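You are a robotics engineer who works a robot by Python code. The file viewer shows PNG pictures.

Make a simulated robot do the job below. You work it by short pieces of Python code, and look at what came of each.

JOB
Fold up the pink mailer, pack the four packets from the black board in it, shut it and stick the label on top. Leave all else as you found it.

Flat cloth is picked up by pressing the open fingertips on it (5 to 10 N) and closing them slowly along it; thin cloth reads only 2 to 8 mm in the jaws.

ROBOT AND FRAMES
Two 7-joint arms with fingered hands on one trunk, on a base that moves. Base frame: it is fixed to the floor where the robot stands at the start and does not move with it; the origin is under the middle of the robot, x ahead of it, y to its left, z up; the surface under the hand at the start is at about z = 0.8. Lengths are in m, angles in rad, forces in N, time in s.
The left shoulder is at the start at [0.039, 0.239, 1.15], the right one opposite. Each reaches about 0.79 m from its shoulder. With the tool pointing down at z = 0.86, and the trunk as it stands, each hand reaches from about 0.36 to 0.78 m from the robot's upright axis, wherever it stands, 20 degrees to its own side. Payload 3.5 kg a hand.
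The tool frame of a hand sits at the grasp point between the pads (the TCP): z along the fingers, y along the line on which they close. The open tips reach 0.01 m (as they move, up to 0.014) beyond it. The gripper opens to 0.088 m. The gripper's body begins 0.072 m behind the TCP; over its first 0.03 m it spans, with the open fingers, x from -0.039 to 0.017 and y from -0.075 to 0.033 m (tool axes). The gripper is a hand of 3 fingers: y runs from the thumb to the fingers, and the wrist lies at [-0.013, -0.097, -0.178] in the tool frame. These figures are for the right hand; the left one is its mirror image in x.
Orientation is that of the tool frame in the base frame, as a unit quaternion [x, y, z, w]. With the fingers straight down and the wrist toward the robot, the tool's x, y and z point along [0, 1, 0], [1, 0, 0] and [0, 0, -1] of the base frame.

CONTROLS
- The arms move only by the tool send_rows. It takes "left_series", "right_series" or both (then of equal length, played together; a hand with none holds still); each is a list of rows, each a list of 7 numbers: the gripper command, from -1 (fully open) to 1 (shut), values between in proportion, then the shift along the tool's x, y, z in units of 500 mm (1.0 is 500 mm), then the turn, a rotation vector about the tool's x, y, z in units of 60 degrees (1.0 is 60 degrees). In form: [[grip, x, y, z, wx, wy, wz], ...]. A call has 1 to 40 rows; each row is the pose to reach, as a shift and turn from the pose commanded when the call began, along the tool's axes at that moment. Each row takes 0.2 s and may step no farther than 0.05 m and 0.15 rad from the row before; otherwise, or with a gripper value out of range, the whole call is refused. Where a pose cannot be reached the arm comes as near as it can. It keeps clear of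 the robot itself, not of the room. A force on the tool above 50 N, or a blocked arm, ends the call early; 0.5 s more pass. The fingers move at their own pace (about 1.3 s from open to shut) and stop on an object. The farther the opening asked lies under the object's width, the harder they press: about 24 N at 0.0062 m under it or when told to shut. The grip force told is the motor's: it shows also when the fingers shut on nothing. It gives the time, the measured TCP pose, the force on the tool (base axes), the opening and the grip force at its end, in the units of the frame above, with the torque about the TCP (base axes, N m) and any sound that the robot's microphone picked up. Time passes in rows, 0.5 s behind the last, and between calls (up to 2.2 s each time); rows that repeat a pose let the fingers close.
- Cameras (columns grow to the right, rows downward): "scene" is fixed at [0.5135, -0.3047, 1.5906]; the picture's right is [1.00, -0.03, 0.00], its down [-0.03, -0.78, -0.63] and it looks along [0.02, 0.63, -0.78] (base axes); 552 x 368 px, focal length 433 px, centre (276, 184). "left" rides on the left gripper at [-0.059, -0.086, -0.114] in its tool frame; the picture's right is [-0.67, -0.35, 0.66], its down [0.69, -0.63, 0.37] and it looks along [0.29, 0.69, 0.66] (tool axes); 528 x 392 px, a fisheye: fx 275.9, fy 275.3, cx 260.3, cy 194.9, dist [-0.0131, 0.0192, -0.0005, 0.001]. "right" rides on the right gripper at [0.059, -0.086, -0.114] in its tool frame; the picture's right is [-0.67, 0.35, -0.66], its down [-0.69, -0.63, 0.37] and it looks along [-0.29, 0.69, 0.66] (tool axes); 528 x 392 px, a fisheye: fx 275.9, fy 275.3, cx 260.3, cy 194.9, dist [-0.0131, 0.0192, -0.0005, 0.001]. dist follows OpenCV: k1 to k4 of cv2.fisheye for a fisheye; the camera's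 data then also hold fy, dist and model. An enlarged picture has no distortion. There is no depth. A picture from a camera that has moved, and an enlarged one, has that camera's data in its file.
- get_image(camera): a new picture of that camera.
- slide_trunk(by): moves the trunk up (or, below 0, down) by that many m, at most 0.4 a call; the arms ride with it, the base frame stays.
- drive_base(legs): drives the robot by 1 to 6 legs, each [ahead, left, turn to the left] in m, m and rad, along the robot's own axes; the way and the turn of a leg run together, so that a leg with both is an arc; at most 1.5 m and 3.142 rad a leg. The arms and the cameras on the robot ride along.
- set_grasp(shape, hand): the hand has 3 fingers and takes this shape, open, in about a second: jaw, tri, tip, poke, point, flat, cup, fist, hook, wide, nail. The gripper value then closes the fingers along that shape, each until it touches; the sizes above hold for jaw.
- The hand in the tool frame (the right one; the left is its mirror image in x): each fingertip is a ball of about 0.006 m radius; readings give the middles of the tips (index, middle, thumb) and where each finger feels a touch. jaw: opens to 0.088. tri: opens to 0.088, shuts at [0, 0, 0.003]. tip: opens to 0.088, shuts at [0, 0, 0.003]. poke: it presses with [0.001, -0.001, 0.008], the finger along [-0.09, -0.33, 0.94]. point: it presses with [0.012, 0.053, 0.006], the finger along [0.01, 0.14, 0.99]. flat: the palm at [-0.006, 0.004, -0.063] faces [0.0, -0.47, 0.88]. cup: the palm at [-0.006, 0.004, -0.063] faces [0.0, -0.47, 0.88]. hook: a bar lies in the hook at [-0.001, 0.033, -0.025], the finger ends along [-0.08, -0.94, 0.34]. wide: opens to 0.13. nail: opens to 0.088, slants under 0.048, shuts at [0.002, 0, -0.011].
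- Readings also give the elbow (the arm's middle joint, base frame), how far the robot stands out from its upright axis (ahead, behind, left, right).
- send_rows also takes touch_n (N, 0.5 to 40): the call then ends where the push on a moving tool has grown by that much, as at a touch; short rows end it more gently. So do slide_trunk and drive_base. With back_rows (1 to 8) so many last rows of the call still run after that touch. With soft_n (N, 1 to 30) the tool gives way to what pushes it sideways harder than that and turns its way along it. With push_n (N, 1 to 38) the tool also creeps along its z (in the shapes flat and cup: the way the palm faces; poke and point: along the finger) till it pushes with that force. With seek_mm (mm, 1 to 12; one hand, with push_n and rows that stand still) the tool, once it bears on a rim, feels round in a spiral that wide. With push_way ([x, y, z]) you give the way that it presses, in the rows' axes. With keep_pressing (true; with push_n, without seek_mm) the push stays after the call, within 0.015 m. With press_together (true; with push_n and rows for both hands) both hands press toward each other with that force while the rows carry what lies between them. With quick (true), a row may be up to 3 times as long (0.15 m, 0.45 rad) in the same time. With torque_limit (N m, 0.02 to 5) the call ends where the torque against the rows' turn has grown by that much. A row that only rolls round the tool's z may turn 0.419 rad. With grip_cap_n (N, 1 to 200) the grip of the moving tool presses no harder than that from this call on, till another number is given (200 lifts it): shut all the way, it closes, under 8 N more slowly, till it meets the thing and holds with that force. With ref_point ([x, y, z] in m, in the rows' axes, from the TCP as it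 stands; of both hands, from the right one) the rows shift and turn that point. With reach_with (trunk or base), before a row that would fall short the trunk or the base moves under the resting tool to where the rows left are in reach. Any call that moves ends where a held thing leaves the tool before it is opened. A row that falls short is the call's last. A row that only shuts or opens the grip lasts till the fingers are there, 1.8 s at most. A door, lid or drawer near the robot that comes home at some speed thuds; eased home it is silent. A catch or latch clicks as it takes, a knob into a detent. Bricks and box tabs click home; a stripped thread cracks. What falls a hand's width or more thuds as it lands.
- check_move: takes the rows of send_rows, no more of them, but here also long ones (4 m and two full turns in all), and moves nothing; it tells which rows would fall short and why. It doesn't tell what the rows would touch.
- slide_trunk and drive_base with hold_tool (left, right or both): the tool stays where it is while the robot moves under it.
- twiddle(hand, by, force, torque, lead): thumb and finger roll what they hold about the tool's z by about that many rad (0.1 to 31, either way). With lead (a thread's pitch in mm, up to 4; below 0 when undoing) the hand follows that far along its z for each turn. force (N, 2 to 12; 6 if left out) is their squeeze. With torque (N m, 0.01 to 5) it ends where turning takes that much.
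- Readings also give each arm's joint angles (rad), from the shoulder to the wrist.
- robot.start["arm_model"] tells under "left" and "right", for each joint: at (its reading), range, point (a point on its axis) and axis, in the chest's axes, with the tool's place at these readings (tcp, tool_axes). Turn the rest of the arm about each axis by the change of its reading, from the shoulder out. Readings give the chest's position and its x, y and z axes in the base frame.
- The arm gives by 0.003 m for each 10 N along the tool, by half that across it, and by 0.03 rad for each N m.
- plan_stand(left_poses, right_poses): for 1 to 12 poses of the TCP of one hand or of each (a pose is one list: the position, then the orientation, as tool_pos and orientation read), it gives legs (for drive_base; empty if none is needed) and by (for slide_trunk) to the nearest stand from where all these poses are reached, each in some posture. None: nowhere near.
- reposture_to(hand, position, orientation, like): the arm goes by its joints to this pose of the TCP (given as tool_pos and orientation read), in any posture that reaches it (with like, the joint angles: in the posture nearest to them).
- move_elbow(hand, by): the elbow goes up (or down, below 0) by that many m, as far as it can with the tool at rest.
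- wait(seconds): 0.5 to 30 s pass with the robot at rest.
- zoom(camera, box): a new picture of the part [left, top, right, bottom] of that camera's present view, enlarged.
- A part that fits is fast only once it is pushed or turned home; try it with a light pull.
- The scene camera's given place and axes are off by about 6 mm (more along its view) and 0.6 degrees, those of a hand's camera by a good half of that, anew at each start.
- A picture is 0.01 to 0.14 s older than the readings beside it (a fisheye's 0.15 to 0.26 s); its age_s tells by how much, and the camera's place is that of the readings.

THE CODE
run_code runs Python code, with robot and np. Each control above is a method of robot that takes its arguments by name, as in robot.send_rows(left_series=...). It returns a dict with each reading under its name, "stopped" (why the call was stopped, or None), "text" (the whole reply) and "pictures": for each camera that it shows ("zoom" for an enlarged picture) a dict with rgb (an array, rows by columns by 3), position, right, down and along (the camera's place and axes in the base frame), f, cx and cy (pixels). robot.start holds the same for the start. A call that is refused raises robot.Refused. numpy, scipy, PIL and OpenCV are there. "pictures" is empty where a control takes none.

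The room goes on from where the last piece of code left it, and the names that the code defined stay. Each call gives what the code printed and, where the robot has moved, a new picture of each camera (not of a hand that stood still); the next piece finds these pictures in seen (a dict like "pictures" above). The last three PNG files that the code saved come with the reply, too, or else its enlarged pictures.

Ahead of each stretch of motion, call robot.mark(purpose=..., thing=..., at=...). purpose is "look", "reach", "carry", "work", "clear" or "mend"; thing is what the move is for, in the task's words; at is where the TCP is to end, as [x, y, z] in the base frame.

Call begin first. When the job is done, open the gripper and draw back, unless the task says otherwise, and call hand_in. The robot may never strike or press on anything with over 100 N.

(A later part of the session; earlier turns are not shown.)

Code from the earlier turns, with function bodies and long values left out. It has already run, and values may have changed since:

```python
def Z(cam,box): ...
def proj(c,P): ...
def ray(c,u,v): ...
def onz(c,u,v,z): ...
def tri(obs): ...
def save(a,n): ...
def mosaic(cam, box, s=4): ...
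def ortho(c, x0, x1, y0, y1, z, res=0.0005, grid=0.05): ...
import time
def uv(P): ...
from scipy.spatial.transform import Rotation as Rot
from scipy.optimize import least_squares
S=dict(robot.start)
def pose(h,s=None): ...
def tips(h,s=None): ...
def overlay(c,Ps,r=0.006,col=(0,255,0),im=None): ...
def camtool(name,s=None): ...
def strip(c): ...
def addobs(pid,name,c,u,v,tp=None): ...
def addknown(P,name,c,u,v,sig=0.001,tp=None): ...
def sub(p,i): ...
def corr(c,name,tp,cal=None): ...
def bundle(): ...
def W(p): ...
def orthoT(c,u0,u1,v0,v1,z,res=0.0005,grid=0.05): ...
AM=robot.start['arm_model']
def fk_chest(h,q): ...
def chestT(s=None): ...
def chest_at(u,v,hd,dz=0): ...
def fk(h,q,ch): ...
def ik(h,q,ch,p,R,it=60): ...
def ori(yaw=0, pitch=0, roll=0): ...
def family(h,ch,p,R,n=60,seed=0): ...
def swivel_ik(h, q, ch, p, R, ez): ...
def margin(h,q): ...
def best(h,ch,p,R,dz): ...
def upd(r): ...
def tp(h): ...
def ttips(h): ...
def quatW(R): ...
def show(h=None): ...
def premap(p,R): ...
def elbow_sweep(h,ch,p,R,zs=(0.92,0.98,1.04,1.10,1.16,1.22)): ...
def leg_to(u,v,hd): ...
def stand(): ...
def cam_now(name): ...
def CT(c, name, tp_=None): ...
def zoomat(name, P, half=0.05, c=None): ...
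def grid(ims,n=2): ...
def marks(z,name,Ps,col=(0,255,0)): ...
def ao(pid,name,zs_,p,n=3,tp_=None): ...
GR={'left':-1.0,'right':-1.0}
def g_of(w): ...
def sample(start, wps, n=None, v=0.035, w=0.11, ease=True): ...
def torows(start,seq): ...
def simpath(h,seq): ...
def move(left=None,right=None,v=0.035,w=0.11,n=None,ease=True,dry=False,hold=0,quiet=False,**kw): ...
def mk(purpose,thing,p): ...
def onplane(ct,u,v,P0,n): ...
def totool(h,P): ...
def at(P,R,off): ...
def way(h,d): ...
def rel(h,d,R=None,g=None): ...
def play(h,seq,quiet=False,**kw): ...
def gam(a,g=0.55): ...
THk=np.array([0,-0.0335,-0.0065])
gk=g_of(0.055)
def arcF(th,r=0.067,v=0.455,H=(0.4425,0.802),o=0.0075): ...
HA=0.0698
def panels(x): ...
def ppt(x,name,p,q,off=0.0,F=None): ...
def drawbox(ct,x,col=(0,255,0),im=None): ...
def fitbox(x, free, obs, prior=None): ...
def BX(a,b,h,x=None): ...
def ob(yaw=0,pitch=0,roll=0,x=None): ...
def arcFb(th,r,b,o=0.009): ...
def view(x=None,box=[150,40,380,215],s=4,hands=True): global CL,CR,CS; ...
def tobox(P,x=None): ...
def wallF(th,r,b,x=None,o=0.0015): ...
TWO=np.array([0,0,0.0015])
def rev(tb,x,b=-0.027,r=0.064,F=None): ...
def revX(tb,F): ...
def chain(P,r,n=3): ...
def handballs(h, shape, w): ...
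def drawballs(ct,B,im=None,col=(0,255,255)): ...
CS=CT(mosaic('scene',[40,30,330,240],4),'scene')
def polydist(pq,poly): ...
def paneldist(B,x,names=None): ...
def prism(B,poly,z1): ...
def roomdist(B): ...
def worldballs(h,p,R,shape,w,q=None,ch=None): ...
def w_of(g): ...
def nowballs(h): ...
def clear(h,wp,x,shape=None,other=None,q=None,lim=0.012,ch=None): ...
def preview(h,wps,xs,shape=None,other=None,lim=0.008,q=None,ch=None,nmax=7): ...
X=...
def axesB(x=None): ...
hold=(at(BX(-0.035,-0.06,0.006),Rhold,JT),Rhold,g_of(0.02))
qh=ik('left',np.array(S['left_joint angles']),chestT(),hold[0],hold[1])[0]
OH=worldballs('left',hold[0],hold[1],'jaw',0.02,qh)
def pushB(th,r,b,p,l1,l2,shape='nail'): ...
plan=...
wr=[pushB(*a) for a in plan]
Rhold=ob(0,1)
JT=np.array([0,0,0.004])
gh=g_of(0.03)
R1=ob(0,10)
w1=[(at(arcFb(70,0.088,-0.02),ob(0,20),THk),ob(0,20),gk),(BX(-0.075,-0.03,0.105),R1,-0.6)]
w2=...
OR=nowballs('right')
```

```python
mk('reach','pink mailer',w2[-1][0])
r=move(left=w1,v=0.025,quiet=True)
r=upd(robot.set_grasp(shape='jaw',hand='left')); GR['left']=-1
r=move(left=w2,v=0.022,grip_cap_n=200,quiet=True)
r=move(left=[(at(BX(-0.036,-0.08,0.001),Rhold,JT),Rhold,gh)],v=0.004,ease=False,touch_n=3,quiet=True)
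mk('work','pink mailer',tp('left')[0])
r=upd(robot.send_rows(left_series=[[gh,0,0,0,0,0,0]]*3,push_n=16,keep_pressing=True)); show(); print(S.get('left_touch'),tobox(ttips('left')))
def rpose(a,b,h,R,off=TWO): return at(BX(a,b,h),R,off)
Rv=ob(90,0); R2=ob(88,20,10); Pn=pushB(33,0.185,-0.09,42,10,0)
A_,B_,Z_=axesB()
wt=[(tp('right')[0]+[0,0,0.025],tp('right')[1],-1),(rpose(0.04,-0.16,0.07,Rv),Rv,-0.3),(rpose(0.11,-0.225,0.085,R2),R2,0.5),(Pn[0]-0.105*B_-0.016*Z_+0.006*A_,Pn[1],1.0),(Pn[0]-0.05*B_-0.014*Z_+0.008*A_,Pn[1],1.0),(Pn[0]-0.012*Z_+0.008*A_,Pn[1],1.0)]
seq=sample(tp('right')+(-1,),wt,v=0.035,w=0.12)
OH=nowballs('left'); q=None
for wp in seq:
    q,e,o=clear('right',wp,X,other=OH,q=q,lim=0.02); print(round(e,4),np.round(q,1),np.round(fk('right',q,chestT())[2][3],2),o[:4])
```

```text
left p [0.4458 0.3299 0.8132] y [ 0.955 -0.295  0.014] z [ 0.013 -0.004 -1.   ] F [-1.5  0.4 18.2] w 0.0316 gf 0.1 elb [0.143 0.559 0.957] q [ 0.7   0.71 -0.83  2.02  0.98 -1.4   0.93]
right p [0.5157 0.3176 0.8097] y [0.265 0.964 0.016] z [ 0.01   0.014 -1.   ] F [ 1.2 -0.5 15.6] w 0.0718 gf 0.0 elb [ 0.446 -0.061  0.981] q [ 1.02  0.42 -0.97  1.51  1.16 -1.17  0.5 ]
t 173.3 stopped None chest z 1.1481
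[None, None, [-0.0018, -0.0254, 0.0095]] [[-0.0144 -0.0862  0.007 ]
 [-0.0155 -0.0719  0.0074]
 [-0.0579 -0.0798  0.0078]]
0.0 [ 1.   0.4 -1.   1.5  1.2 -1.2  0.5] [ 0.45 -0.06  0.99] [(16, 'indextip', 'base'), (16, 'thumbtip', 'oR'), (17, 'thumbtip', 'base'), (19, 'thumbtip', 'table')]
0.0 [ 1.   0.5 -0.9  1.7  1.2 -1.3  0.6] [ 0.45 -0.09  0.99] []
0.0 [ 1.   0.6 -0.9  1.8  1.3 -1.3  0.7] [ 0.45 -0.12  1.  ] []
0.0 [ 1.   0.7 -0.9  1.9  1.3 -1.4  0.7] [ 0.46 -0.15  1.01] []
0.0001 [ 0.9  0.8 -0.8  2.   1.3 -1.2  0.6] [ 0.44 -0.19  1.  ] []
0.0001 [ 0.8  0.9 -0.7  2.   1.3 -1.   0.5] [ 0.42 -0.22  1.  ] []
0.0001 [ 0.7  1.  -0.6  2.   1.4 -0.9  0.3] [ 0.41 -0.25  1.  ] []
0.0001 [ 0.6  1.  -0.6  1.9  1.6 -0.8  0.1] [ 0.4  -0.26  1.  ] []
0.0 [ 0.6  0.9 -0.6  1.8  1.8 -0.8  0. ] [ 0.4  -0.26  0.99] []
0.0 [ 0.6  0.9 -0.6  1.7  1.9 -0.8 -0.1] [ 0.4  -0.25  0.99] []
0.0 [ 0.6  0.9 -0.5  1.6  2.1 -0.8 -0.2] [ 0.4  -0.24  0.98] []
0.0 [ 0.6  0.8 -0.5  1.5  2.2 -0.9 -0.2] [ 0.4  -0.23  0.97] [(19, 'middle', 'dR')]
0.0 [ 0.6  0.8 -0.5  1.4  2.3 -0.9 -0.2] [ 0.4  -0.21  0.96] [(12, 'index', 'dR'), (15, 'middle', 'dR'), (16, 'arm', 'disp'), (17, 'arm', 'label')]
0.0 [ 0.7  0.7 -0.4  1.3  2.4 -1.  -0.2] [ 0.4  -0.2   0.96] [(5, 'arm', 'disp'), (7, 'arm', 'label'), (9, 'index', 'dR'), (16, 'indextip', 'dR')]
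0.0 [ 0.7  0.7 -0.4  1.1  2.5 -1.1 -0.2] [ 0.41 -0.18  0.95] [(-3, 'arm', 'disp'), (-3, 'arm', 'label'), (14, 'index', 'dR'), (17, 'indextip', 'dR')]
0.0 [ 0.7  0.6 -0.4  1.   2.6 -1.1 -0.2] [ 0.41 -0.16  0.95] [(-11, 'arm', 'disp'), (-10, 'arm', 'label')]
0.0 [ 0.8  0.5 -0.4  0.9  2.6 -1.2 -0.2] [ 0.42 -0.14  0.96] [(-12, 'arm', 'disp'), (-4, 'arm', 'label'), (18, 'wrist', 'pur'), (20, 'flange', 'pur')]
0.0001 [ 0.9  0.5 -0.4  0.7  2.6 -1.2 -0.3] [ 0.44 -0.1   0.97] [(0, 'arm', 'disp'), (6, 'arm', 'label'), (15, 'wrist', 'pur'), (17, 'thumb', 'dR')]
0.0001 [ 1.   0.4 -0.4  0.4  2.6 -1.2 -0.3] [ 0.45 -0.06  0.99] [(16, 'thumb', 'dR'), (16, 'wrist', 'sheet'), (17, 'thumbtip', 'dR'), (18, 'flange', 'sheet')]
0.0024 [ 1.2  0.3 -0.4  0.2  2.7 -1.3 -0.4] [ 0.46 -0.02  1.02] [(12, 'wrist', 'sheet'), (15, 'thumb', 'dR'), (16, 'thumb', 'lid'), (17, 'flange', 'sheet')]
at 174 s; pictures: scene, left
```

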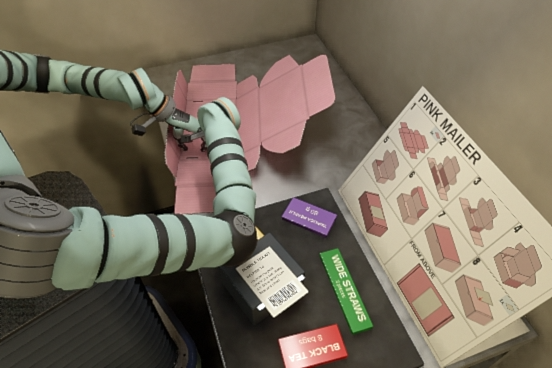

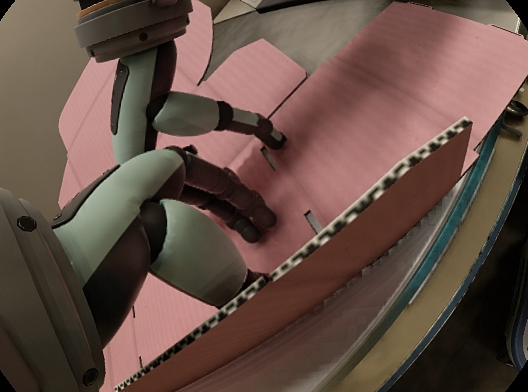

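```python
from scipy.optimize import minimize
def pen(h,q,x,shape,w,other=None,ch=None,need={},skip=()):
    ch=ch or chestT(); p,R,P,A=fk(h,q,ch); B,T=worldballs(h,p,R,shape,w,q,ch); r=[]
    fing=np.array([t.startswith(('index','middle','thumb')) for t in T]); tip=np.array([t.endswith('tip') for t in T])
    pd=paneldist(B,x); D=np.min([v for k,v in pd.items() if k not in skip],0)
    r+=list(np.maximum(np.where(tip,need.get('tip',-0.001),np.where(fing,need.get('fing',0.002),need.get('body',0.012)))-D,0)/0.002)
    D=np.min(list(roomdist(B).values()),0); r+=list(np.maximum(np.where(fing,need.get('froom',0.005),need.get('room',0.03))-D,0)/0.004)
    if other is not None:
        D=(np.linalg.norm(B[:,None,:3]-other[0][None,:,:3],axis=2)-B[:,None,3]-other[0][None,:,3]).min(1); r+=list(np.maximum(need.get('other',0.015)-D,0)/0.003)
    rg=np.array(AM[h]['range']); r+=list(np.maximum(0.3-np.minimum(q-rg[:,0],rg[:,1]-q),0)/0.08); r.append(max(0.6-q[3],0)/0.08)
    return np.array(r),p,R
def opt_push(th,r0,b0,q0,qprev=None,wr_=0.02,wq=1.0):
    x=dict(X,B=th); A,Bb,Zz=axesB(); t=np.radians(th); d=A*np.cos(t)+Zz*np.sin(t); m=Zz*np.cos(t)-A*np.sin(t); O=BX(HA,0,0)
    def f(q):
        r,p,R=pen('right',q,x,'nail',0,OH); P=p+R@[0.001,0,-0.011]-O
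        return np.r_[r,(P@m+0.0098)/0.0005,(P@d-r0)/wr_,(P@Bb-b0)/0.005,(q-(q0 if qprev is None else qprev))*wq]
    o=least_squares(f,q0,max_nfev=40); p,R,P,_=fk('right',o.x,chestT()); Pt=p+R@[0.001,0,-0.011]-O
    print(th,'cost %.1f'%o.cost,np.round(o.x,2),'r %.3f b %.3f'%(Pt@d,Pt@Bb),'z',np.round(R[:,2],2),'y',np.round(R[:,1],2),'elb',np.round(P[3],2),'wr',np.round(P[5],2))
    return o.x,(p,R,1.0)
t0=time.time()
for q0 in ([1,0.5,-0.6,0.7,2.6,-1.1,-0.3],[1.2,0.5,-1.2,1.0,2.0,-0.6,0.5],[1.4,0.5,-1.6,1.0,1.0,-0.5,2.0],[1.3,0.5,-1.4,0.8,-2.0,0.8,-2.0]):
    opt_push(33,0.16,-0.10,np.array(q0,float),wq=0.5)
print(time.time()-t0)
```

```text
33 cost 4.9 [ 1.03  0.39 -0.44  0.54  2.6  -1.24 -0.34] r 0.169 b -0.101 z [-0.5   0.78 -0.38] y [0.72 0.62 0.31] elb [ 0.45 -0.06  0.99] wr [0.7  0.05 0.91]
33 cost 20.9 [ 1.68  0.53 -1.69  1.17  1.44 -1.42  2.11] r 0.192 b -0.103 z [ 0.04 -0.   -1.  ] y [ 0.99 -0.15  0.04] elb [ 0.49 -0.02  1.16] wr [0.6  0.23 1.06]
33 cost 4.8 [ 1.41  0.85 -1.54  1.33  1.56 -0.4   2.05] r 0.184 b -0.101 z [-0.18  0.89 -0.43] y [ 0.83 -0.1  -0.55] elb [ 0.49 -0.14  1.12] wr [0.64 0.09 1.01]
33 cost 4.2 [ 1.23  0.73 -1.12  1.12 -1.64  0.87 -2.01] r 0.172 b -0.100 z [-0.39  0.82 -0.43] y [ 0.76  0.02 -0.65] elb [ 0.48 -0.12  1.07] wr [0.67 0.09 1.01]
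13.624680280685425
at 174 s; pictures: none, as the robot has not moved
```

```python
FT=np.array([0.004,0.049,0.002])
def lidaxes(th):
    A,Bb,Zz=axesB(); t=np.radians(th); return A*np.cos(t)+Zz*np.sin(t),Bb,Zz*np.cos(t)-A*np.sin(t)
def straddle(th,r,b,tilt,swing,spin=0):
    # swing 0: y along the outer normal, z along +b tilted to the hinge; swing 90: z pushes into the outer face
    d,l,m=lidaxes(th); tt=np.radians(tilt); z=l*np.cos(tt)-d*np.sin(tt); y=-m; x=np.cross(y,z); R=np.stack([x,y,z],1)
    R=Rot.from_rotvec(np.radians(spin)*l).as_matrix()@R@Rot.from_euler('x',swing,degrees=True).as_matrix()
    return (at(BX(HA,b,0)+r*d-0.0095*m,R,FT),R,-1.0)
print(straddle(90,0.1,-0.1,0,60)[1][:,2]@lidaxes(90)[2])
def opt2(th,r0,b0,Rt,q0,wR=2.0,wq=2.0,wr_=0.012):
    x=dict(X,B=th); d,Bb,m=lidaxes(th); O=BX(HA,0,0)
    def f(q):
        r,p,R=pen('right',q,x,'jaw',0.088,OH,need={'fing':0.001,'body':0.008,'room':0.025,'tip':-0.002}); P=p+R@FT-O
        return np.r_[r,(P@m+0.0095)/0.001,(P@d-r0)/wr_,(P@Bb-b0)/0.01,(q-q0)*wq,Rot.from_matrix(R@Rt.T).as_rotvec()*wR]
    o=least_squares(f,q0,max_nfev=30); p,R,P,_=fk('right',o.x,chestT()); Pt=p+R@FT-O
    print(th,'cost %.1f'%o.cost,np.round(o.x,2),'r %.3f b %.3f'%(Pt@d,Pt@Bb),'z',np.round(R[:,2],2),'y',np.round(R[:,1],2),'elb',np.round(P[3],2),'wr',np.round(P[5],2),clear('right',(p,R,-1),x,'jaw',OH,o.x,0.006)[2][:5])
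    return o.x,(p,R,-1.0)
q=np.array([1.41,0.85,-1.54,1.33,1.56,-0.4,2.05]); PATH=[]
for th,r_,b,ti,sw in [(33,0.175,-0.11,35,25),(45,0.16,-0.115,30,30),(58,0.14,-0.115,30,40),(71,0.12,-0.11,30,52),(84,0.10,-0.11,30,65),(97,0.08,-0.108,30,75),(110,0.07,-0.105,30,85),(120,0.068,-0.105,30,90),(128,0.068,-0.105,30,95)]:
    wp=straddle(th,r_,b,ti,sw); q,e=ik('right',q,chestT(),wp[0],wp[1])
    q,wp=opt2(th,r_,b,wp[1],q); PATH.append((th,q,wp))
```

```text
0.8660254037844387
33 cost 0.1 [ 1.14  0.84 -1.03  1.13  2.57 -1.02  1.52] r 0.175 b -0.110 z [-0.43  0.9   0.02] y [ 0.42  0.22 -0.88] elb [ 0.48 -0.16  1.06] wr [0.69 0.03 1.01] [(1, 'indextip', 'dR'), (1, 'middletip', 'dR'), (3, 'index', 'dR'), (3, 'indextip', 'lid'), (3, 'middle', 'dR')]
45 cost 0.0 [ 1.02  0.94 -0.99  1.45  2.42 -0.72  1.44] r 0.160 b -0.115 z [-0.41  0.91  0.05] y [ 0.54  0.29 -0.79] elb [ 0.46 -0.2   1.05] wr [0.63 0.02 1.01] [(0, 'indextip', 'dR'), (0, 'middletip', 'dR'), (4, 'index', 'dR'), (4, 'middle', 'dR')]
58 cost 0.0 [ 0.95  0.94 -0.94  1.56  2.37 -0.7   1.27] r 0.140 b -0.115 z [-0.52  0.85  0.02] y [ 0.62  0.39 -0.68] elb [ 0.45 -0.21  1.04] wr [0.61 0.03 1.  ] [(0, 'indextip', 'dR'), (0, 'middletip', 'dR'), (5, 'index', 'dR'), (5, 'middle', 'dR')]
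71 cost 0.0 [ 0.91  0.87 -0.88  1.55  2.39 -0.8   1.08] r 0.120 b -0.110 z [-0.65  0.76 -0.03] y [ 0.63  0.52 -0.57] elb [ 0.45 -0.2   1.02] wr [0.6  0.04 0.99] [(0, 'indextip', 'dR'), (0, 'middletip', 'dR'), (4, 'indextip', 'lid')]
84 cost 0.0 [ 0.91  0.81 -0.86  1.48  2.43 -0.99  0.92] r 0.100 b -0.110 z [-0.78  0.62 -0.12] y [ 0.59  0.64 -0.49] elb [ 0.45 -0.18  1.01] wr [0.61 0.05 0.98] [(0, 'middletip', 'dR'), (1, 'indextip', 'dR'), (4, 'indextip', 'lid')]
97 cost 0.0 [ 0.95  0.76 -0.9   1.43  2.4  -1.1   0.84] r 0.080 b -0.108 z [-0.84  0.49 -0.25] y [ 0.55  0.71 -0.45] elb [ 0.45 -0.17  1.01] wr [0.61 0.07 0.98] [(0, 'middletip', 'eBR'), (1, 'indextip', 'B'), (1, 'indextip', 'dR'), (2, 'indextip', 'eBR'), (2, 'indextip', 'lid')]
110 cost 0.0 [ 1.04  0.72 -0.96  1.39  2.35 -1.2   0.81] r 0.070 b -0.105 z [-0.86  0.34 -0.38] y [ 0.49  0.75 -0.44] elb [ 0.46 -0.15  1.02] wr [0.61 0.1  0.99] [(0, 'middletip', 'eBR'), (1, 'indextip', 'B'), (1, 'middletip', 'B'), (2, 'indextip', 'eBR'), (4, 'indextip', 'lid')]
120 cost 0.0 [ 1.09  0.73 -1.02  1.45  2.25 -1.2   0.85] r 0.068 b -0.105 z [-0.83  0.25 -0.5 ] y [ 0.49  0.75 -0.43] elb [ 0.47 -0.14  1.04] wr [0.6  0.12 1.01] [(1, 'indextip', 'B'), (1, 'middletip', 'B'), (1, 'middletip', 'eBR'), (2, 'indextip', 'eBR'), (6, 'indextip', 'lid')]
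128 cost 0.0 [ 1.15  0.72 -1.07  1.47  2.18 -1.23  0.9 ] r 0.068 b -0.105 z [-0.8   0.17 -0.58] y [ 0.48  0.75 -0.45] elb [ 0.48 -0.13  1.05] wr [0.59 0.14 1.02] [(1, 'indextip', 'B'), (1, 'middletip', 'B'), (1, 'middletip', 'eBR'), (2, 'indextip', 'eBR'), (6, 'indextip', 'lid')]
at 174 s; pictures: none, as the robot has not moved
```

```python
P0=PATH[0][2]; d0,_,m0=lidaxes(33)
pre=lambda s,dn:(P0[0]-s*P0[1][:,2]-dn*m0,P0[1],-1.0)
Rv=ob(90,0); Rm=Rot.from_rotvec(0.5*Rot.from_matrix(P0[1]@Rv.T).as_rotvec()).as_matrix()@Rv
w_a=[(tp('right')[0]+[0,0,0.03],tp('right')[1],-1),(rpose(0.04,-0.13,0.075,Rv),Rv,-1)]
w_b=[(rpose(0.11,-0.235,0.13,Rm),Rm,-1),pre(0.095,0.004),pre(0.05,0.012),pre(0,0.008)]
def simrun(h,start,wps,x,shape,other,q,lim=0.015,v=0.035,w=0.12,every=1):
    for i,wp in enumerate(sample(start,wps,v=v,w=w)):
        q,e,o=clear(h,wp,x,shape,other,q,lim)
        if i%every==0: print(round(e,4),np.round(q,1),np.round(fk(h,q,chestT())[2][3],2),o[:4])
    return q
q=simrun('right',tp('right')+(-1,),w_a,X,'nail',OH,None)
for ez in (None,1.08):
    print(ez); qq=q if ez is None else swivel_ik('right',q,chestT(),w_a[-1][0],w_a[-1][1],ez)[0]
    qq=simrun('right',w_a[-1],w_b,X,'jaw',OH,qq,every=2)
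    for th,_,wp in PATH:
        qq,e,o=clear('right',wp,dict(X,B=th),'jaw',OH,qq,0.025); print('  ',th,round(e,4),np.round(qq,1),np.round(fk('right',qq,chestT())[2][3],2),[c for c in o if c[1] in('arm','wrist','camera','flange','palm','thumb','thumbtip')][:4])
```

```text
0.0 [ 1.   0.4 -1.   1.5  1.2 -1.2  0.5] [ 0.45 -0.06  0.99] []
0.0 [ 1.1  0.5 -0.9  1.6  1.2 -1.3  0.6] [ 0.45 -0.08  1.  ] []
0.0 [ 1.   0.6 -0.9  1.8  1.3 -1.3  0.7] [ 0.46 -0.11  1.01] []
0.0 [ 1.   0.6 -0.9  1.8  1.3 -1.4  0.7] [ 0.46 -0.12  1.01] []
None
0.0002 [ 1.   0.6 -0.9  1.8  1.3 -1.4  0.7] [ 0.46 -0.12  1.01] []
0.0 [ 1.   0.7 -0.8  1.8  1.5 -1.4  0.8] [ 0.46 -0.15  1.02] []
0.0 [ 1.   0.8 -0.8  1.8  1.6 -1.4  0.9] [ 0.46 -0.18  1.02] []
0.0 [ 0.9  0.9 -0.7  1.8  1.8 -1.3  1. ] [ 0.45 -0.2   1.03] []
0.0 [ 0.9  1.  -0.7  1.8  1.9 -1.3  1.1] [ 0.44 -0.23  1.04] []
0.0 [ 0.9  1.  -0.6  1.7  2.1 -1.3  1.2] [ 0.44 -0.24  1.04] []
0.0 [ 0.9  1.  -0.7  1.5  2.2 -1.3  1.2] [ 0.44 -0.23  1.04] []
0.0 [ 0.9  0.9 -0.7  1.3  2.3 -1.3  1.3] [ 0.45 -0.21  1.04] [(10, 'indextip', 'dR'), (14, 'index', 'dR')]
0.0 [ 1.   0.9 -0.7  1.2  2.4 -1.4  1.4] [ 0.45 -0.2   1.04] []
0.0 [ 1.   0.8 -0.7  1.   2.5 -1.4  1.5] [ 0.46 -0.18  1.04] []
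0.0 [ 1.   0.8 -0.7  1.   2.5 -1.3  1.6] [ 0.46 -0.16  1.03] []
0.0 [ 1.   0.7 -0.8  1.1  2.4 -1.2  1.6] [ 0.46 -0.15  1.03] [(11, 'indextip', 'dR'), (11, 'middletip', 'dR'), (12, 'indextip', 'lid'), (13, 'index', 'dR')]
   33 0.0 [ 1.   0.8 -0.8  1.1  2.3 -1.2  1.7] [ 0.46 -0.16  1.03] [(13, 'palm', 'dR')]
   45 0.0002 [ 0.9  0.8 -0.7  1.4  2.2 -0.9  1.6] [ 0.44 -0.2   1.01] [(9, 'palm', 'dR')]
   58 0.0 [ 0.8  0.8 -0.7  1.6  2.2 -0.9  1.5] [ 0.43 -0.2   1.  ] [(16, 'palm', 'dR'), (19, 'thumb', 'dR')]
   71 0.0001 [ 0.8  0.8 -0.7  1.5  2.2 -1.   1.2] [ 0.43 -0.19  0.98] [(12, 'thumb', 'dR')]
   84 0.0001 [ 0.8  0.7 -0.7  1.5  2.3 -1.1  1.1] [ 0.43 -0.17  0.98] [(13, 'thumb', 'dR'), (25, 'thumbtip', 'dR')]
   97 0.0 [ 0.9  0.7 -0.7  1.4  2.3 -1.3  1. ] [ 0.44 -0.16  0.98] [(17, 'thumb', 'dR'), (19, 'thumbtip', 'dR')]
   110 0.0 [ 0.9  0.6 -0.8  1.4  2.2 -1.4  0.9] [ 0.45 -0.14  0.99] [(22, 'thumbtip', 'dR'), (23, 'thumb', 'dR')]
   120 0.0 [ 1.   0.6 -0.8  1.4  2.1 -1.4  1. ] [ 0.45 -0.13  1.  ] [(25, 'thumbtip', 'dR')]
   128 0.0 [ 1.   0.6 -0.9  1.5  2.1 -1.4  1. ] [ 0.46 -0.12  1.01] []
1.08
0.0 [ 1.3  0.8 -1.2  1.8  1.4 -1.1  0.8] [ 0.49 -0.13  1.08] []
0.0 [ 1.2  0.9 -1.2  1.8  1.5 -1.1  0.9] [ 0.48 -0.16  1.09] []
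0.0 [ 1.2  1.  -1.1  1.8  1.7 -1.   0.9] [ 0.48 -0.19  1.1 ] []
0.0 [ 1.2  1.  -1.1  1.8  1.9 -1.   0.9] [ 0.47 -0.21  1.1 ] []
0.0 [ 1.1  1.1 -1.1  1.8  2.  -1.   1. ] [ 0.46 -0.24  1.11] []
0.0 [ 1.1  1.2 -1.   1.7  2.2 -1.   1. ] [ 0.45 -0.25  1.11] []
0.0 [ 1.1  1.1 -1.   1.5  2.4 -1.1  1. ] [ 0.46 -0.24  1.1 ] []
0.0 [ 1.1  1.1 -1.   1.4  2.5 -1.1  1.1] [ 0.46 -0.22  1.09] [(10, 'indextip', 'dR'), (14, 'index', 'dR')]
0.0 [ 1.1  1.  -1.   1.2  2.7 -1.2  1.2] [ 0.47 -0.21  1.08] []
0.0 [ 1.1  0.9 -1.1  1.   2.8 -1.3  1.3] [ 0.47 -0.19  1.07] []
0.0 [ 1.2  0.9 -1.1  1.   2.8 -1.2  1.4] [ 0.48 -0.17  1.07] []
0.0 [ 1.2  0.8 -1.1  1.1  2.7 -1.   1.4] [ 0.48 -0.16  1.07] [(11, 'indextip', 'dR'), (11, 'middletip', 'dR'), (12, 'indextip', 'lid'), (13, 'index', 'dR')]
   33 0.0002 [ 1.2  0.9 -1.1  1.1  2.7 -1.   1.5] [ 0.48 -0.16  1.07] [(13, 'palm', 'dR')]
   45 0.0001 [ 1.1  1.  -1.1  1.5  2.5 -0.7  1.4] [ 0.46 -0.2   1.07] [(9, 'palm', 'dR')]
   58 0.0 [ 1.   1.  -1.   1.6  2.5 -0.6  1.2] [ 0.46 -0.21  1.05] [(16, 'palm', 'dR'), (19, 'thumb', 'dR')]
   71 0.0001 [ 1.   0.9 -1.   1.6  2.5 -0.7  1. ] [ 0.45 -0.2   1.03] [(12, 'thumb', 'dR')]
   84 0.0001 [ 1.   0.8 -0.9  1.5  2.5 -0.9  0.9] [ 0.45 -0.19  1.02] [(13, 'thumb', 'dR'), (25, 'thumbtip', 'dR')]
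   97 0.0 [ 1.   0.8 -1.   1.4  2.5 -1.   0.8] [ 0.46 -0.17  1.02] [(17, 'thumb', 'dR'), (19, 'thumbtip', 'dR')]
   110 0.0 [ 1.1  0.8 -1.   1.4  2.4 -1.1  0.8] [ 0.47 -0.15  1.03] [(22, 'thumbtip', 'dR'), (23, 'thumb', 'dR')]
   120 0.0 [ 1.1  0.8 -1.1  1.5  2.3 -1.1  0.8] [ 0.48 -0.14  1.05] [(25, 'thumbtip', 'dR')]
   128 0.0 [ 1.2  0.7 -1.2  1.5  2.2 -1.2  0.9] [ 0.48 -0.13  1.06] []
at 174 s; pictures: none, as the robot has not moved
```

```python
mk('reach','lid of the pink mailer',w_b[-1][0])
r=move(right=w_a,v=0.035,quiet=True)
r=upd(robot.set_grasp(shape='jaw',hand='right')); GR['right']=-1
r=move(right=w_b[:2],v=0.04,w=0.13)
view()
```

```text
19 rows
right p [0.7049 0.1279 0.925 ] y [ 0.415  0.215 -0.884] z [-0.429  0.903  0.018] F [ 0.4  0.2 -0.8] w 0.0851 gf 0.0 elb [ 0.465 -0.168  1.038] q [ 1.02  0.8  -0.66  0.88  2.52 -1.44  1.54]
t 181.4 stopped None chest z 1.1493
   ['left_still pressing with: 16', 'left_touch: [[-0.0079, 0.0226, 0.0103], -, [-0.0035, -0.0249, 0.0095]]', "right joints allow a turn about the tool's z of: [0.349, -1.571]"]
at 181 s; pictures: scene, right, a.png, b.png
```

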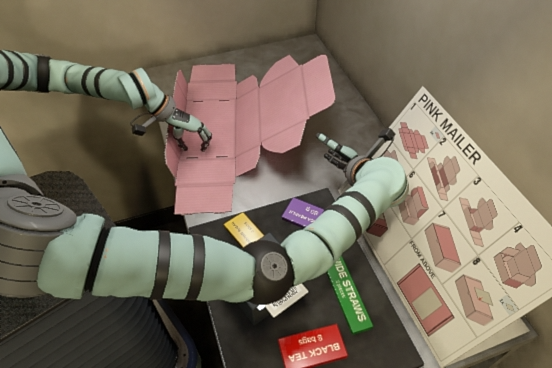

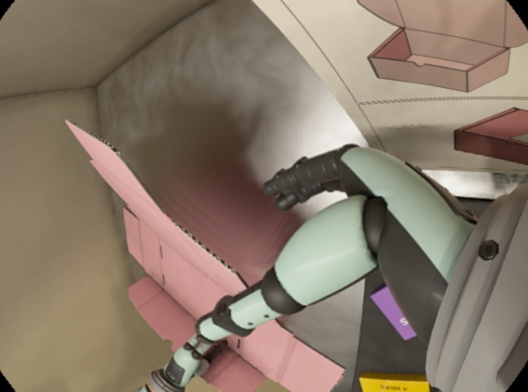

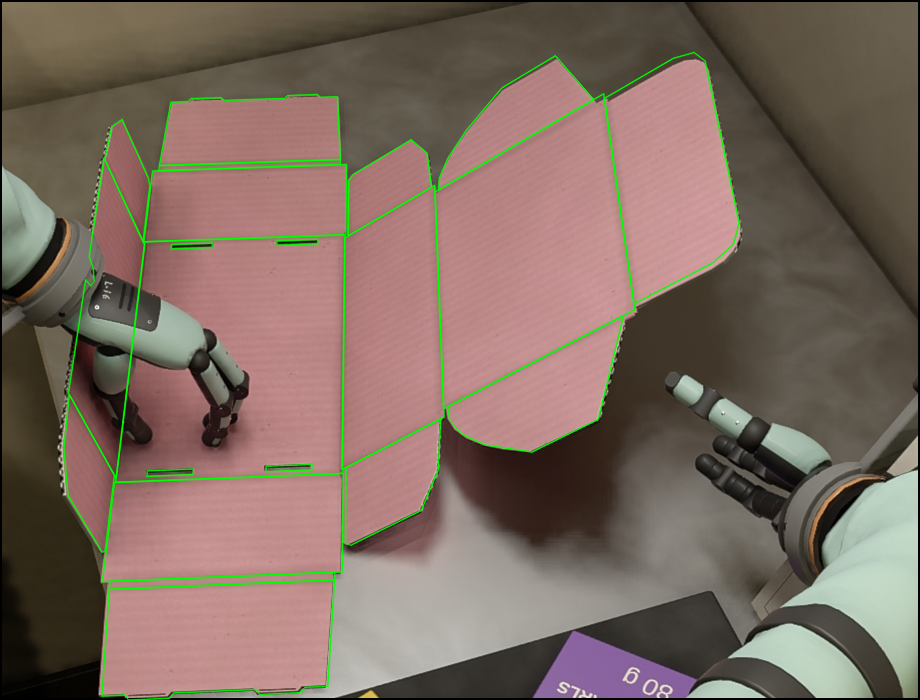

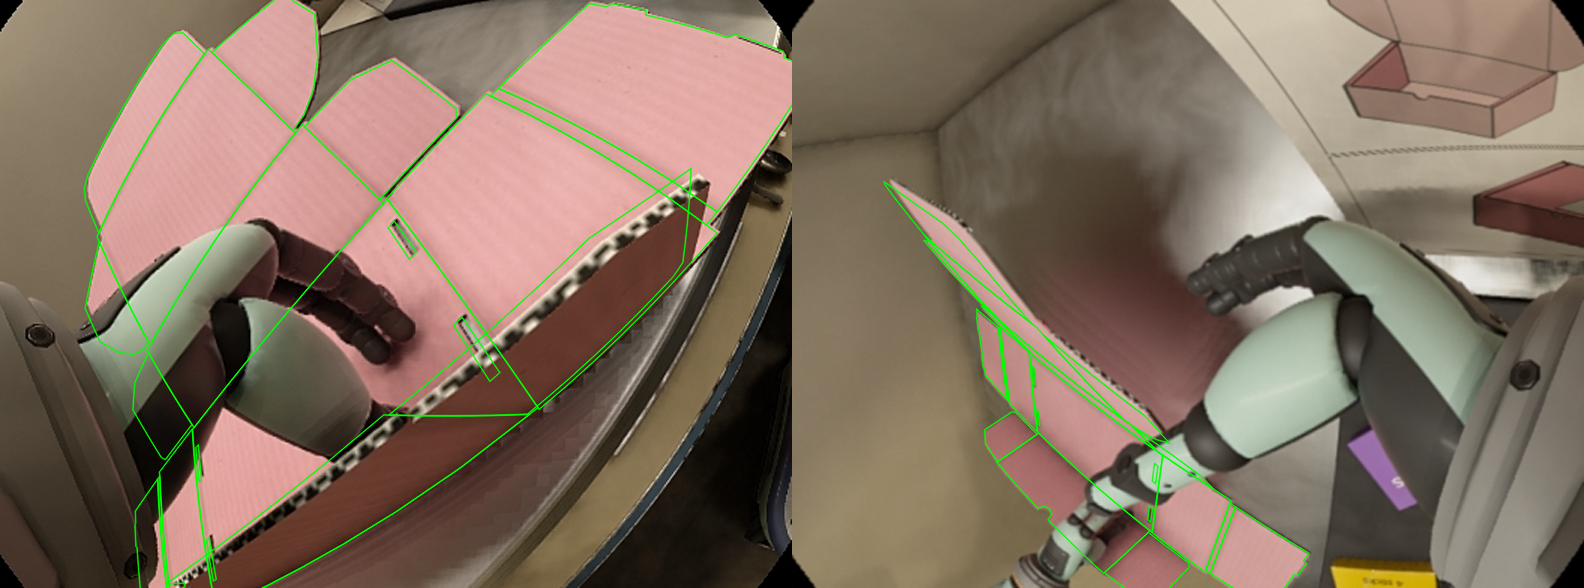

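```python
ws=w_b[2:]+[p[2] for p in PATH[:5]]
mk('work','back wall of the pink mailer',ws[-1][0])
r=move(right=ws,v=0.018,w=0.1,hold=1); print(S['right_fingertips'])
X['B']=84; view(box=[150,0,380,215])
```

```text
16 rows
right p [0.5281 0.2314 0.9225] y [ 0.592  0.64  -0.489] z [-0.774  0.621 -0.123] F [2.3 0.6 0.3] w 0.0848 gf 0.0 elb [ 0.43  -0.17   0.968] q [ 0.78  0.7  -0.62  1.5   2.24 -1.16  1.08]
t 185.3 stopped None chest z 1.1484
   ['left_still pressing with: 16', 'left_touch: [-, -, [-0.0027, -0.0242, 0.0098]]', 'right_touch: [[0.0046, 0.0401, 0.0084], -, -]', "right joints allow a turn about the tool's z of: [1.396, -1.571]"]
[[0.0054, 0.0418, 0.0038], [-0.0099, 0.05, 0.0027], [-0.0005, -0.0498, 0.0011]]
at 185 s; pictures: scene, right, left, a.png, b.png
```

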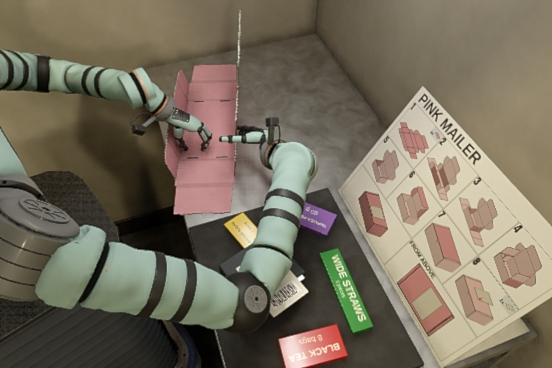

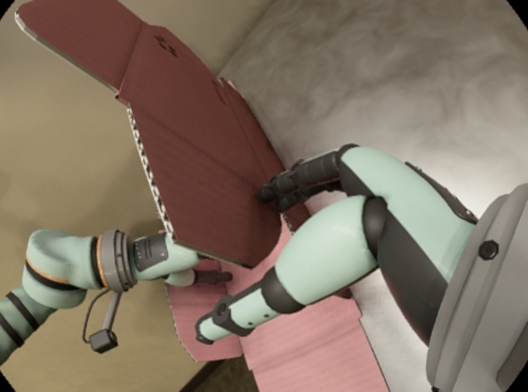

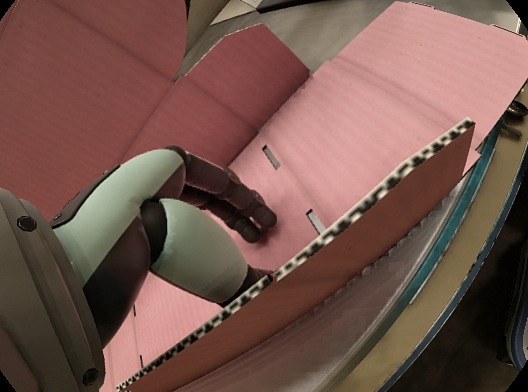

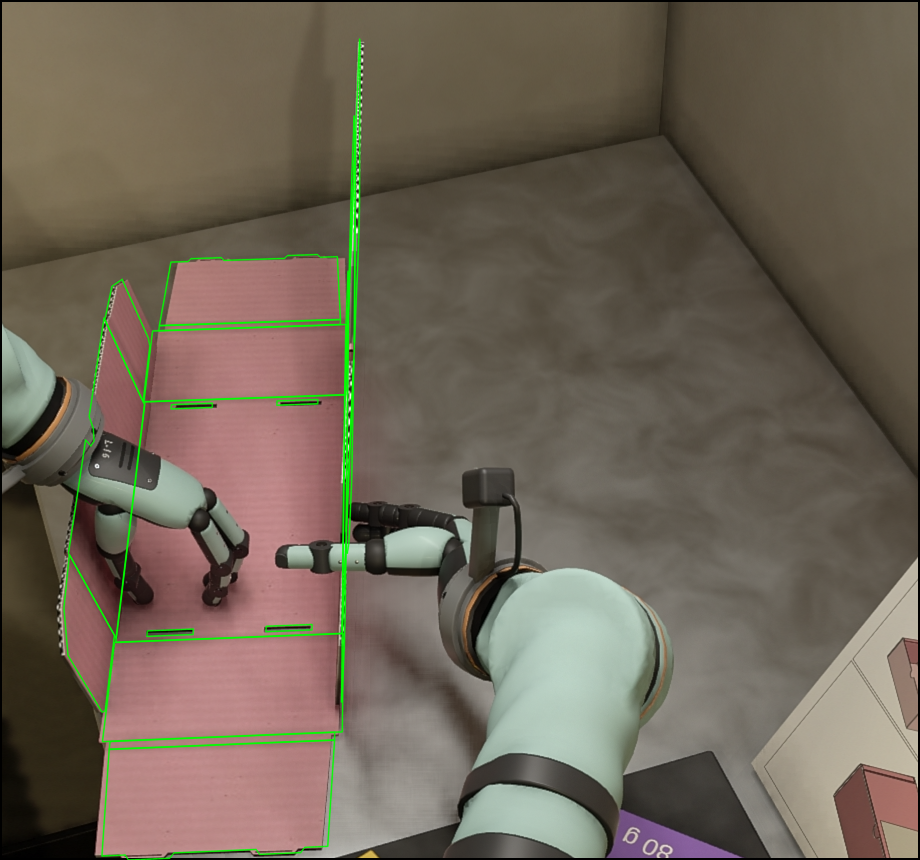

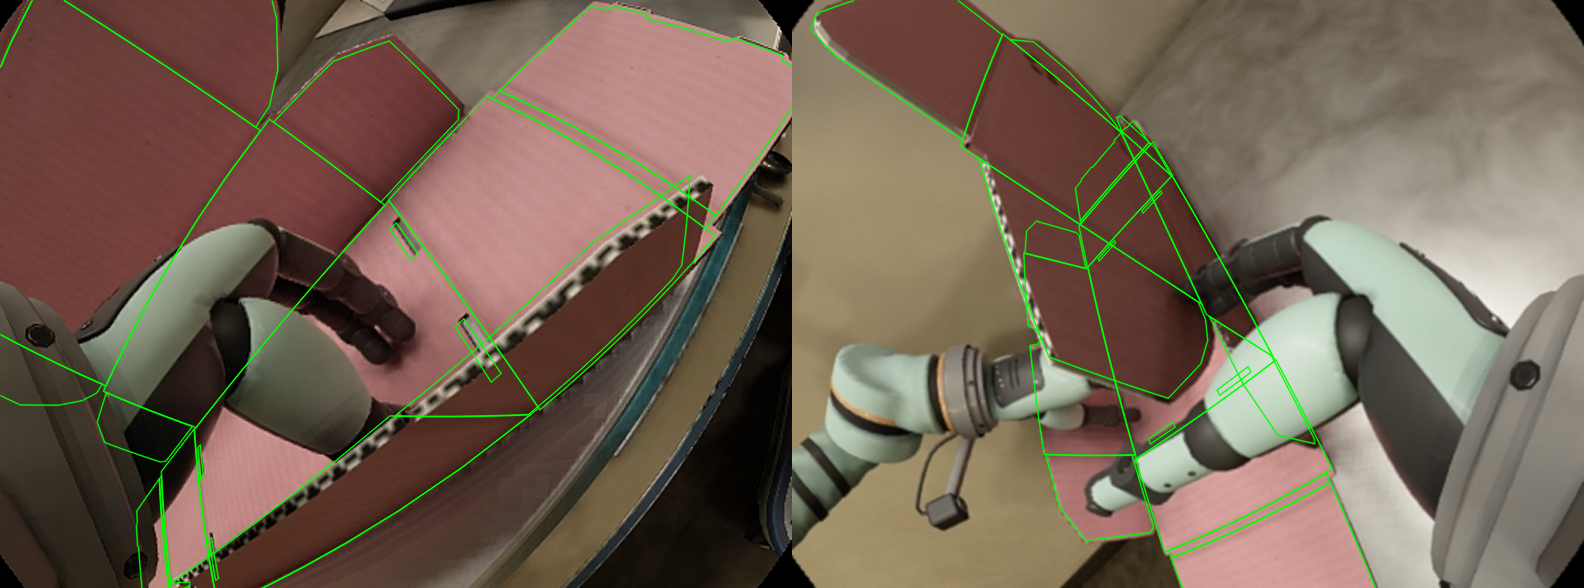

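```python
OH=nowballs('left')
for t in (122,126,130,134): print(t,{k:round(float(v.min()),3) for k,v in paneldist(OH[0],dict(X,B=t,lid=2),['B','lid','tuck','dR']).items()})
pl=[(97,0.097,-0.107,30,76),(110,0.095,-0.104,30,86),(120,0.094,-0.102,30,92),(129,0.094,-0.102,30,96)]
ws=[straddle(*a) for a in pl]
preview('right',ws,[dict(X,B=a[0]) for a in pl],other=OH,lim=0.02,nmax=20)
```

```text
122 {'B': 0.03, 'lid': 0.021, 'tuck': 0.02, 'dR': 0.027}
126 {'B': 0.025, 'lid': 0.013, 'tuck': 0.001, 'dR': 0.021}
130 {'B': 0.021, 'lid': -0.002, 'tuck': -0.019, 'dR': 0.013}
134 {'B': 0.017, 'lid': -0.011, 'tuck': -0.038, 'dR': 0.005}
0 err 0.0000 m 0.60 [ 0.9  0.7 -0.7  1.5  2.3 -1.3  1. ] indextip/dR:0 middletip/dR:1 indextip/lid:2 middletip/B:5 middletip/lid:6 middletip/eBR:7 index/dR:9 middle/dR:9 index/lid:10 middle/B:12 middle/eBR:12 thumb/dR:13 middle/lid:14 indextip/B:15 thumbtip/dR:15 indextip/eBR:17 index/B:19
1 err 0.0000 m 0.63 [ 1.   0.7 -0.7  1.5  2.2 -1.4  1. ] indextip/dR:0 middletip/dR:0 indextip/lid:1 middletip/B:3 middletip/lid:4 middletip/eBR:5 index/dR:9 index/lid:9 middle/dR:9 middle/B:10 middle/eBR:11 middle/lid:12 indextip/B:13 thumbtip/dR:13 thumb/dR:15 indextip/eBR:16 index/B:17 index/eBR:20
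2 err 0.0000 m 0.70 [ 1.   0.6 -0.8  1.5  2.2 -1.4  1. ] indextip/dR:1 indextip/lid:1 middletip/dR:1 middletip/B:2 middletip/lid:3 middletip/eBR:4 index/dR:9 index/lid:9 middle/dR:9 middle/B:10 middle/eBR:10 middle/lid:11 indextip/B:12 thumbtip/dR:15 index/B:16 indextip/eBR:16 index/eBR:19
3 err 0.0000 m 0.80 [ 1.1  0.6 -0.9  1.6  2.1 -1.4  1.1] middletip/dR:0 indextip/dR:1 indextip/lid:1 middletip/B:2 middletip/lid:3 middletip/eBR:4 index/dR:9 index/lid:9 middle/dR:9 middle/B:10 middle/eBR:10 middle/lid:10 indextip/B:12 index/B:16 indextip/eBR:16 index/eBR:19 thumbtip/dR:19
at 185 s; pictures: none, as the robot has not moved
```

```python
ws[-1]=straddle(128,0.094,-0.102,30,96)
mk('work','back wall of the pink mailer',ws[-1][0])
r=move(right=ws,v=0.012,w=0.08,hold=2); print(S['right_fingertips'])
X['B']=127; view(box=[100,0,330,215])
```

```text
10 rows
right p [0.4727 0.252  0.9051] y [ 0.465  0.759 -0.454] z [-0.808  0.155 -0.568] F [ 1.5 -1.4  1. ] w 0.0824 gf 0.1 elb [ 0.465 -0.123  1.017] q [ 1.05  0.65 -0.84  1.55  2.09 -1.44  1.08]
t 188.1 stopped None chest z 1.1484
   ['left_mean force: [-0.75, -0.03, 15.11]', 'left_still pressing with: 16', 'left_touch: [-, -, [-0.0027, -0.0241, 0.009]]', 'right_mean force: [1.05, -0.25, 1.64]', 'right_touch: [-, [-0.0083, 0.0529, 0.009], -]', "right joints allow a turn about the tool's z of: [1.745, -1.396]"]
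[[0.0048, 0.0483, 0.0025], [-0.0099, 0.05, 0.0027], [-0.0005, -0.0498, 0.0011]]
at 188 s; pictures: scene, right, left, a.png, b.png
```

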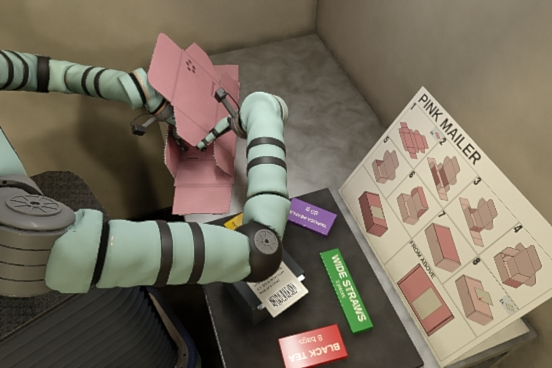

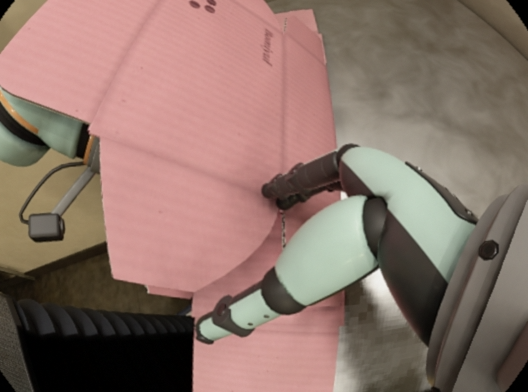

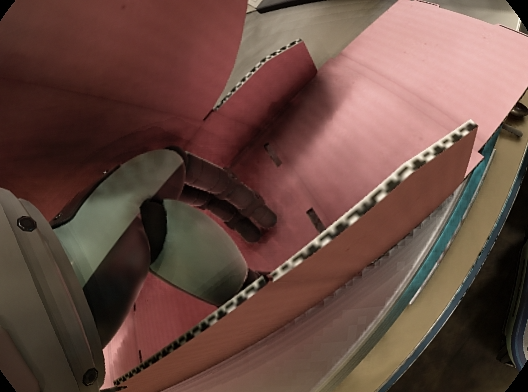

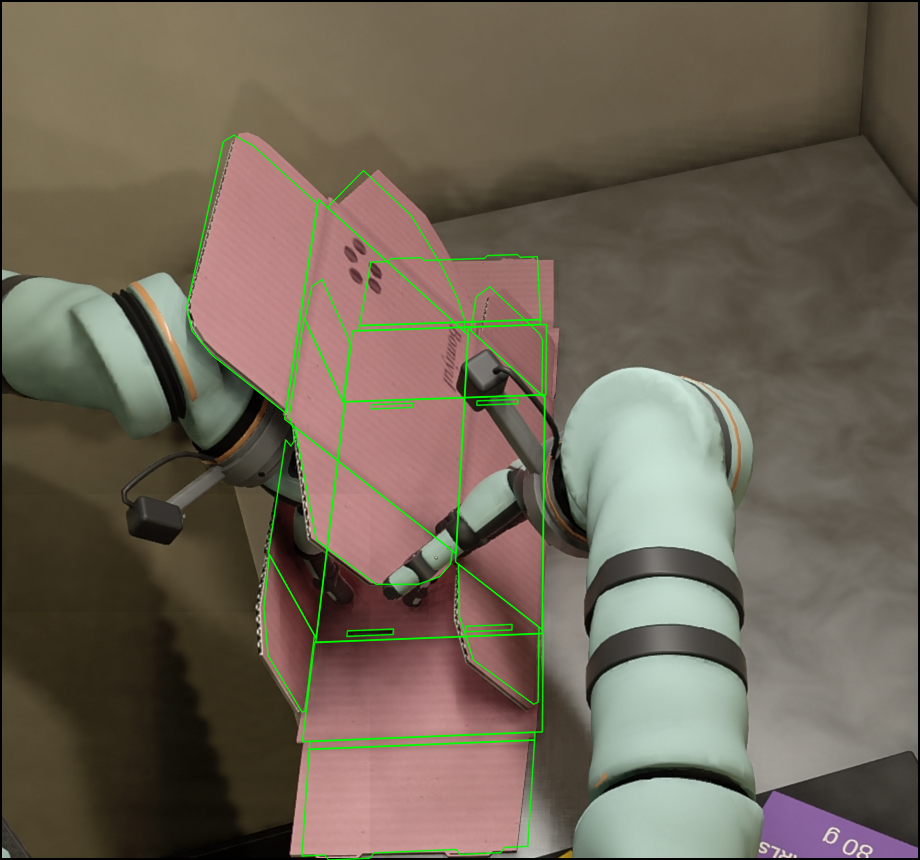

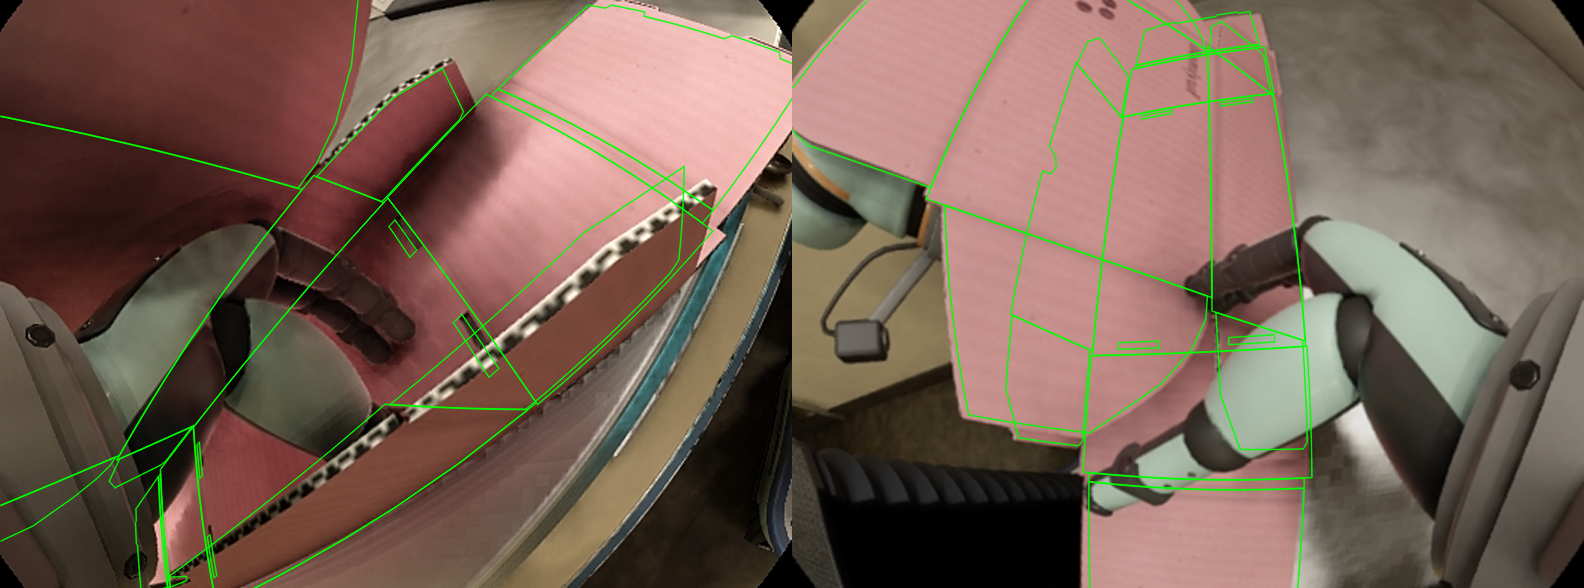

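```python
ws=[straddle(133,0.094,-0.102,30,98)]
r=move(right=ws,n=2,ease=False,hold=2)
wb=[straddle(*a) for a in [(115,0.096,-0.104,30,88),(95,0.098,-0.108,30,76),(75,0.10,-0.112,30,62),(58,0.10,-0.12,30,52)]]
preview('right',wb,[dict(X,B=t) for t in (115,95,75,66)],other=OH,lim=0.02)
mk('clear','back wall of the pink mailer',wb[-1][0])
r=move(right=wb,v=0.022,hold=1)
X['B']=67; X['yaw']-=1.5; view(box=[150,0,380,215])
```

```text
2 rows
right p [0.467  0.2557 0.8987] y [ 0.479  0.75  -0.456] z [-0.771  0.111 -0.628] F [ 0.8 -0.2  2.9] w 0.0863 gf 0.1 elb [ 0.467 -0.116  1.024] q [ 1.08  0.64 -0.88  1.58  2.02 -1.45  1.13]
t 189.4 stopped None chest z 1.1484
   ['left_mean force: [0.21, -0.36, 15.26]', 'left_still pressing with: 16', 'left_touch: [-, -, [-0.0028, -0.0245, 0.0103]]', 'right_mean force: [2.45, -0.32, 3.7]', 'right_touch: [-, [-0.0079, 0.0522, 0.0102], -]', "right joints allow a turn about the tool's z of: [1.745, -1.571]"]
0 err 0.0001 m 0.68 [ 1.   0.7 -0.8  1.5  2.2 -1.4  1. ] indextip/dR:0 middletip/dR:0 indextip/lid:1 middletip/B:4 middletip/lid:4 middletip/eBR:6 index/dR:9
1 err 0.0001 m 0.55 [ 0.9  0.7 -0.7  1.4  2.3 -1.3  1. ] indextip/dR:1 middletip/dR:1 indextip/lid:2 middletip/B:6 middletip/lid:7 middletip/eBR:8 index/dR:9
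2 err 0.0001 m 0.49 [ 0.8  0.7 -0.6  1.4  2.4 -1.2  1.1] middletip/dR:0 indextip/dR:1 indextip/lid:5 index/dR:8 middle/dR:8 middletip/B:10 middletip/eBR:10
3 err 0.0000 m 0.42 [ 0.7  0.7 -0.6  1.3  2.4 -1.1  1.2] middletip/dR:13 indextip/dR:14 arm/disp:15 arm/label:15 middletip/eBR:17 middle/dR:19 thumb/dR:19
12 rows
right p [0.5684 0.2141 0.9119] y [ 0.495  0.563 -0.662] z [-0.64   0.752  0.161] F [0.2 0.3 0.3] w 0.0856 gf 0.1 elb [ 0.417 -0.174  0.962] q [ 0.74  0.69 -0.6   1.35  2.44 -1.14  1.19]
t 192.3 stopped None chest z 1.1484
   ['left_still pressing with: 16', 'left_touch: [-, -, [-0.0028, -0.0252, 0.0101]]', "right joints allow a turn about the tool's z of: [1.222, -1.571]"]
at 192 s; pictures: scene, right, a.png, b.png
```

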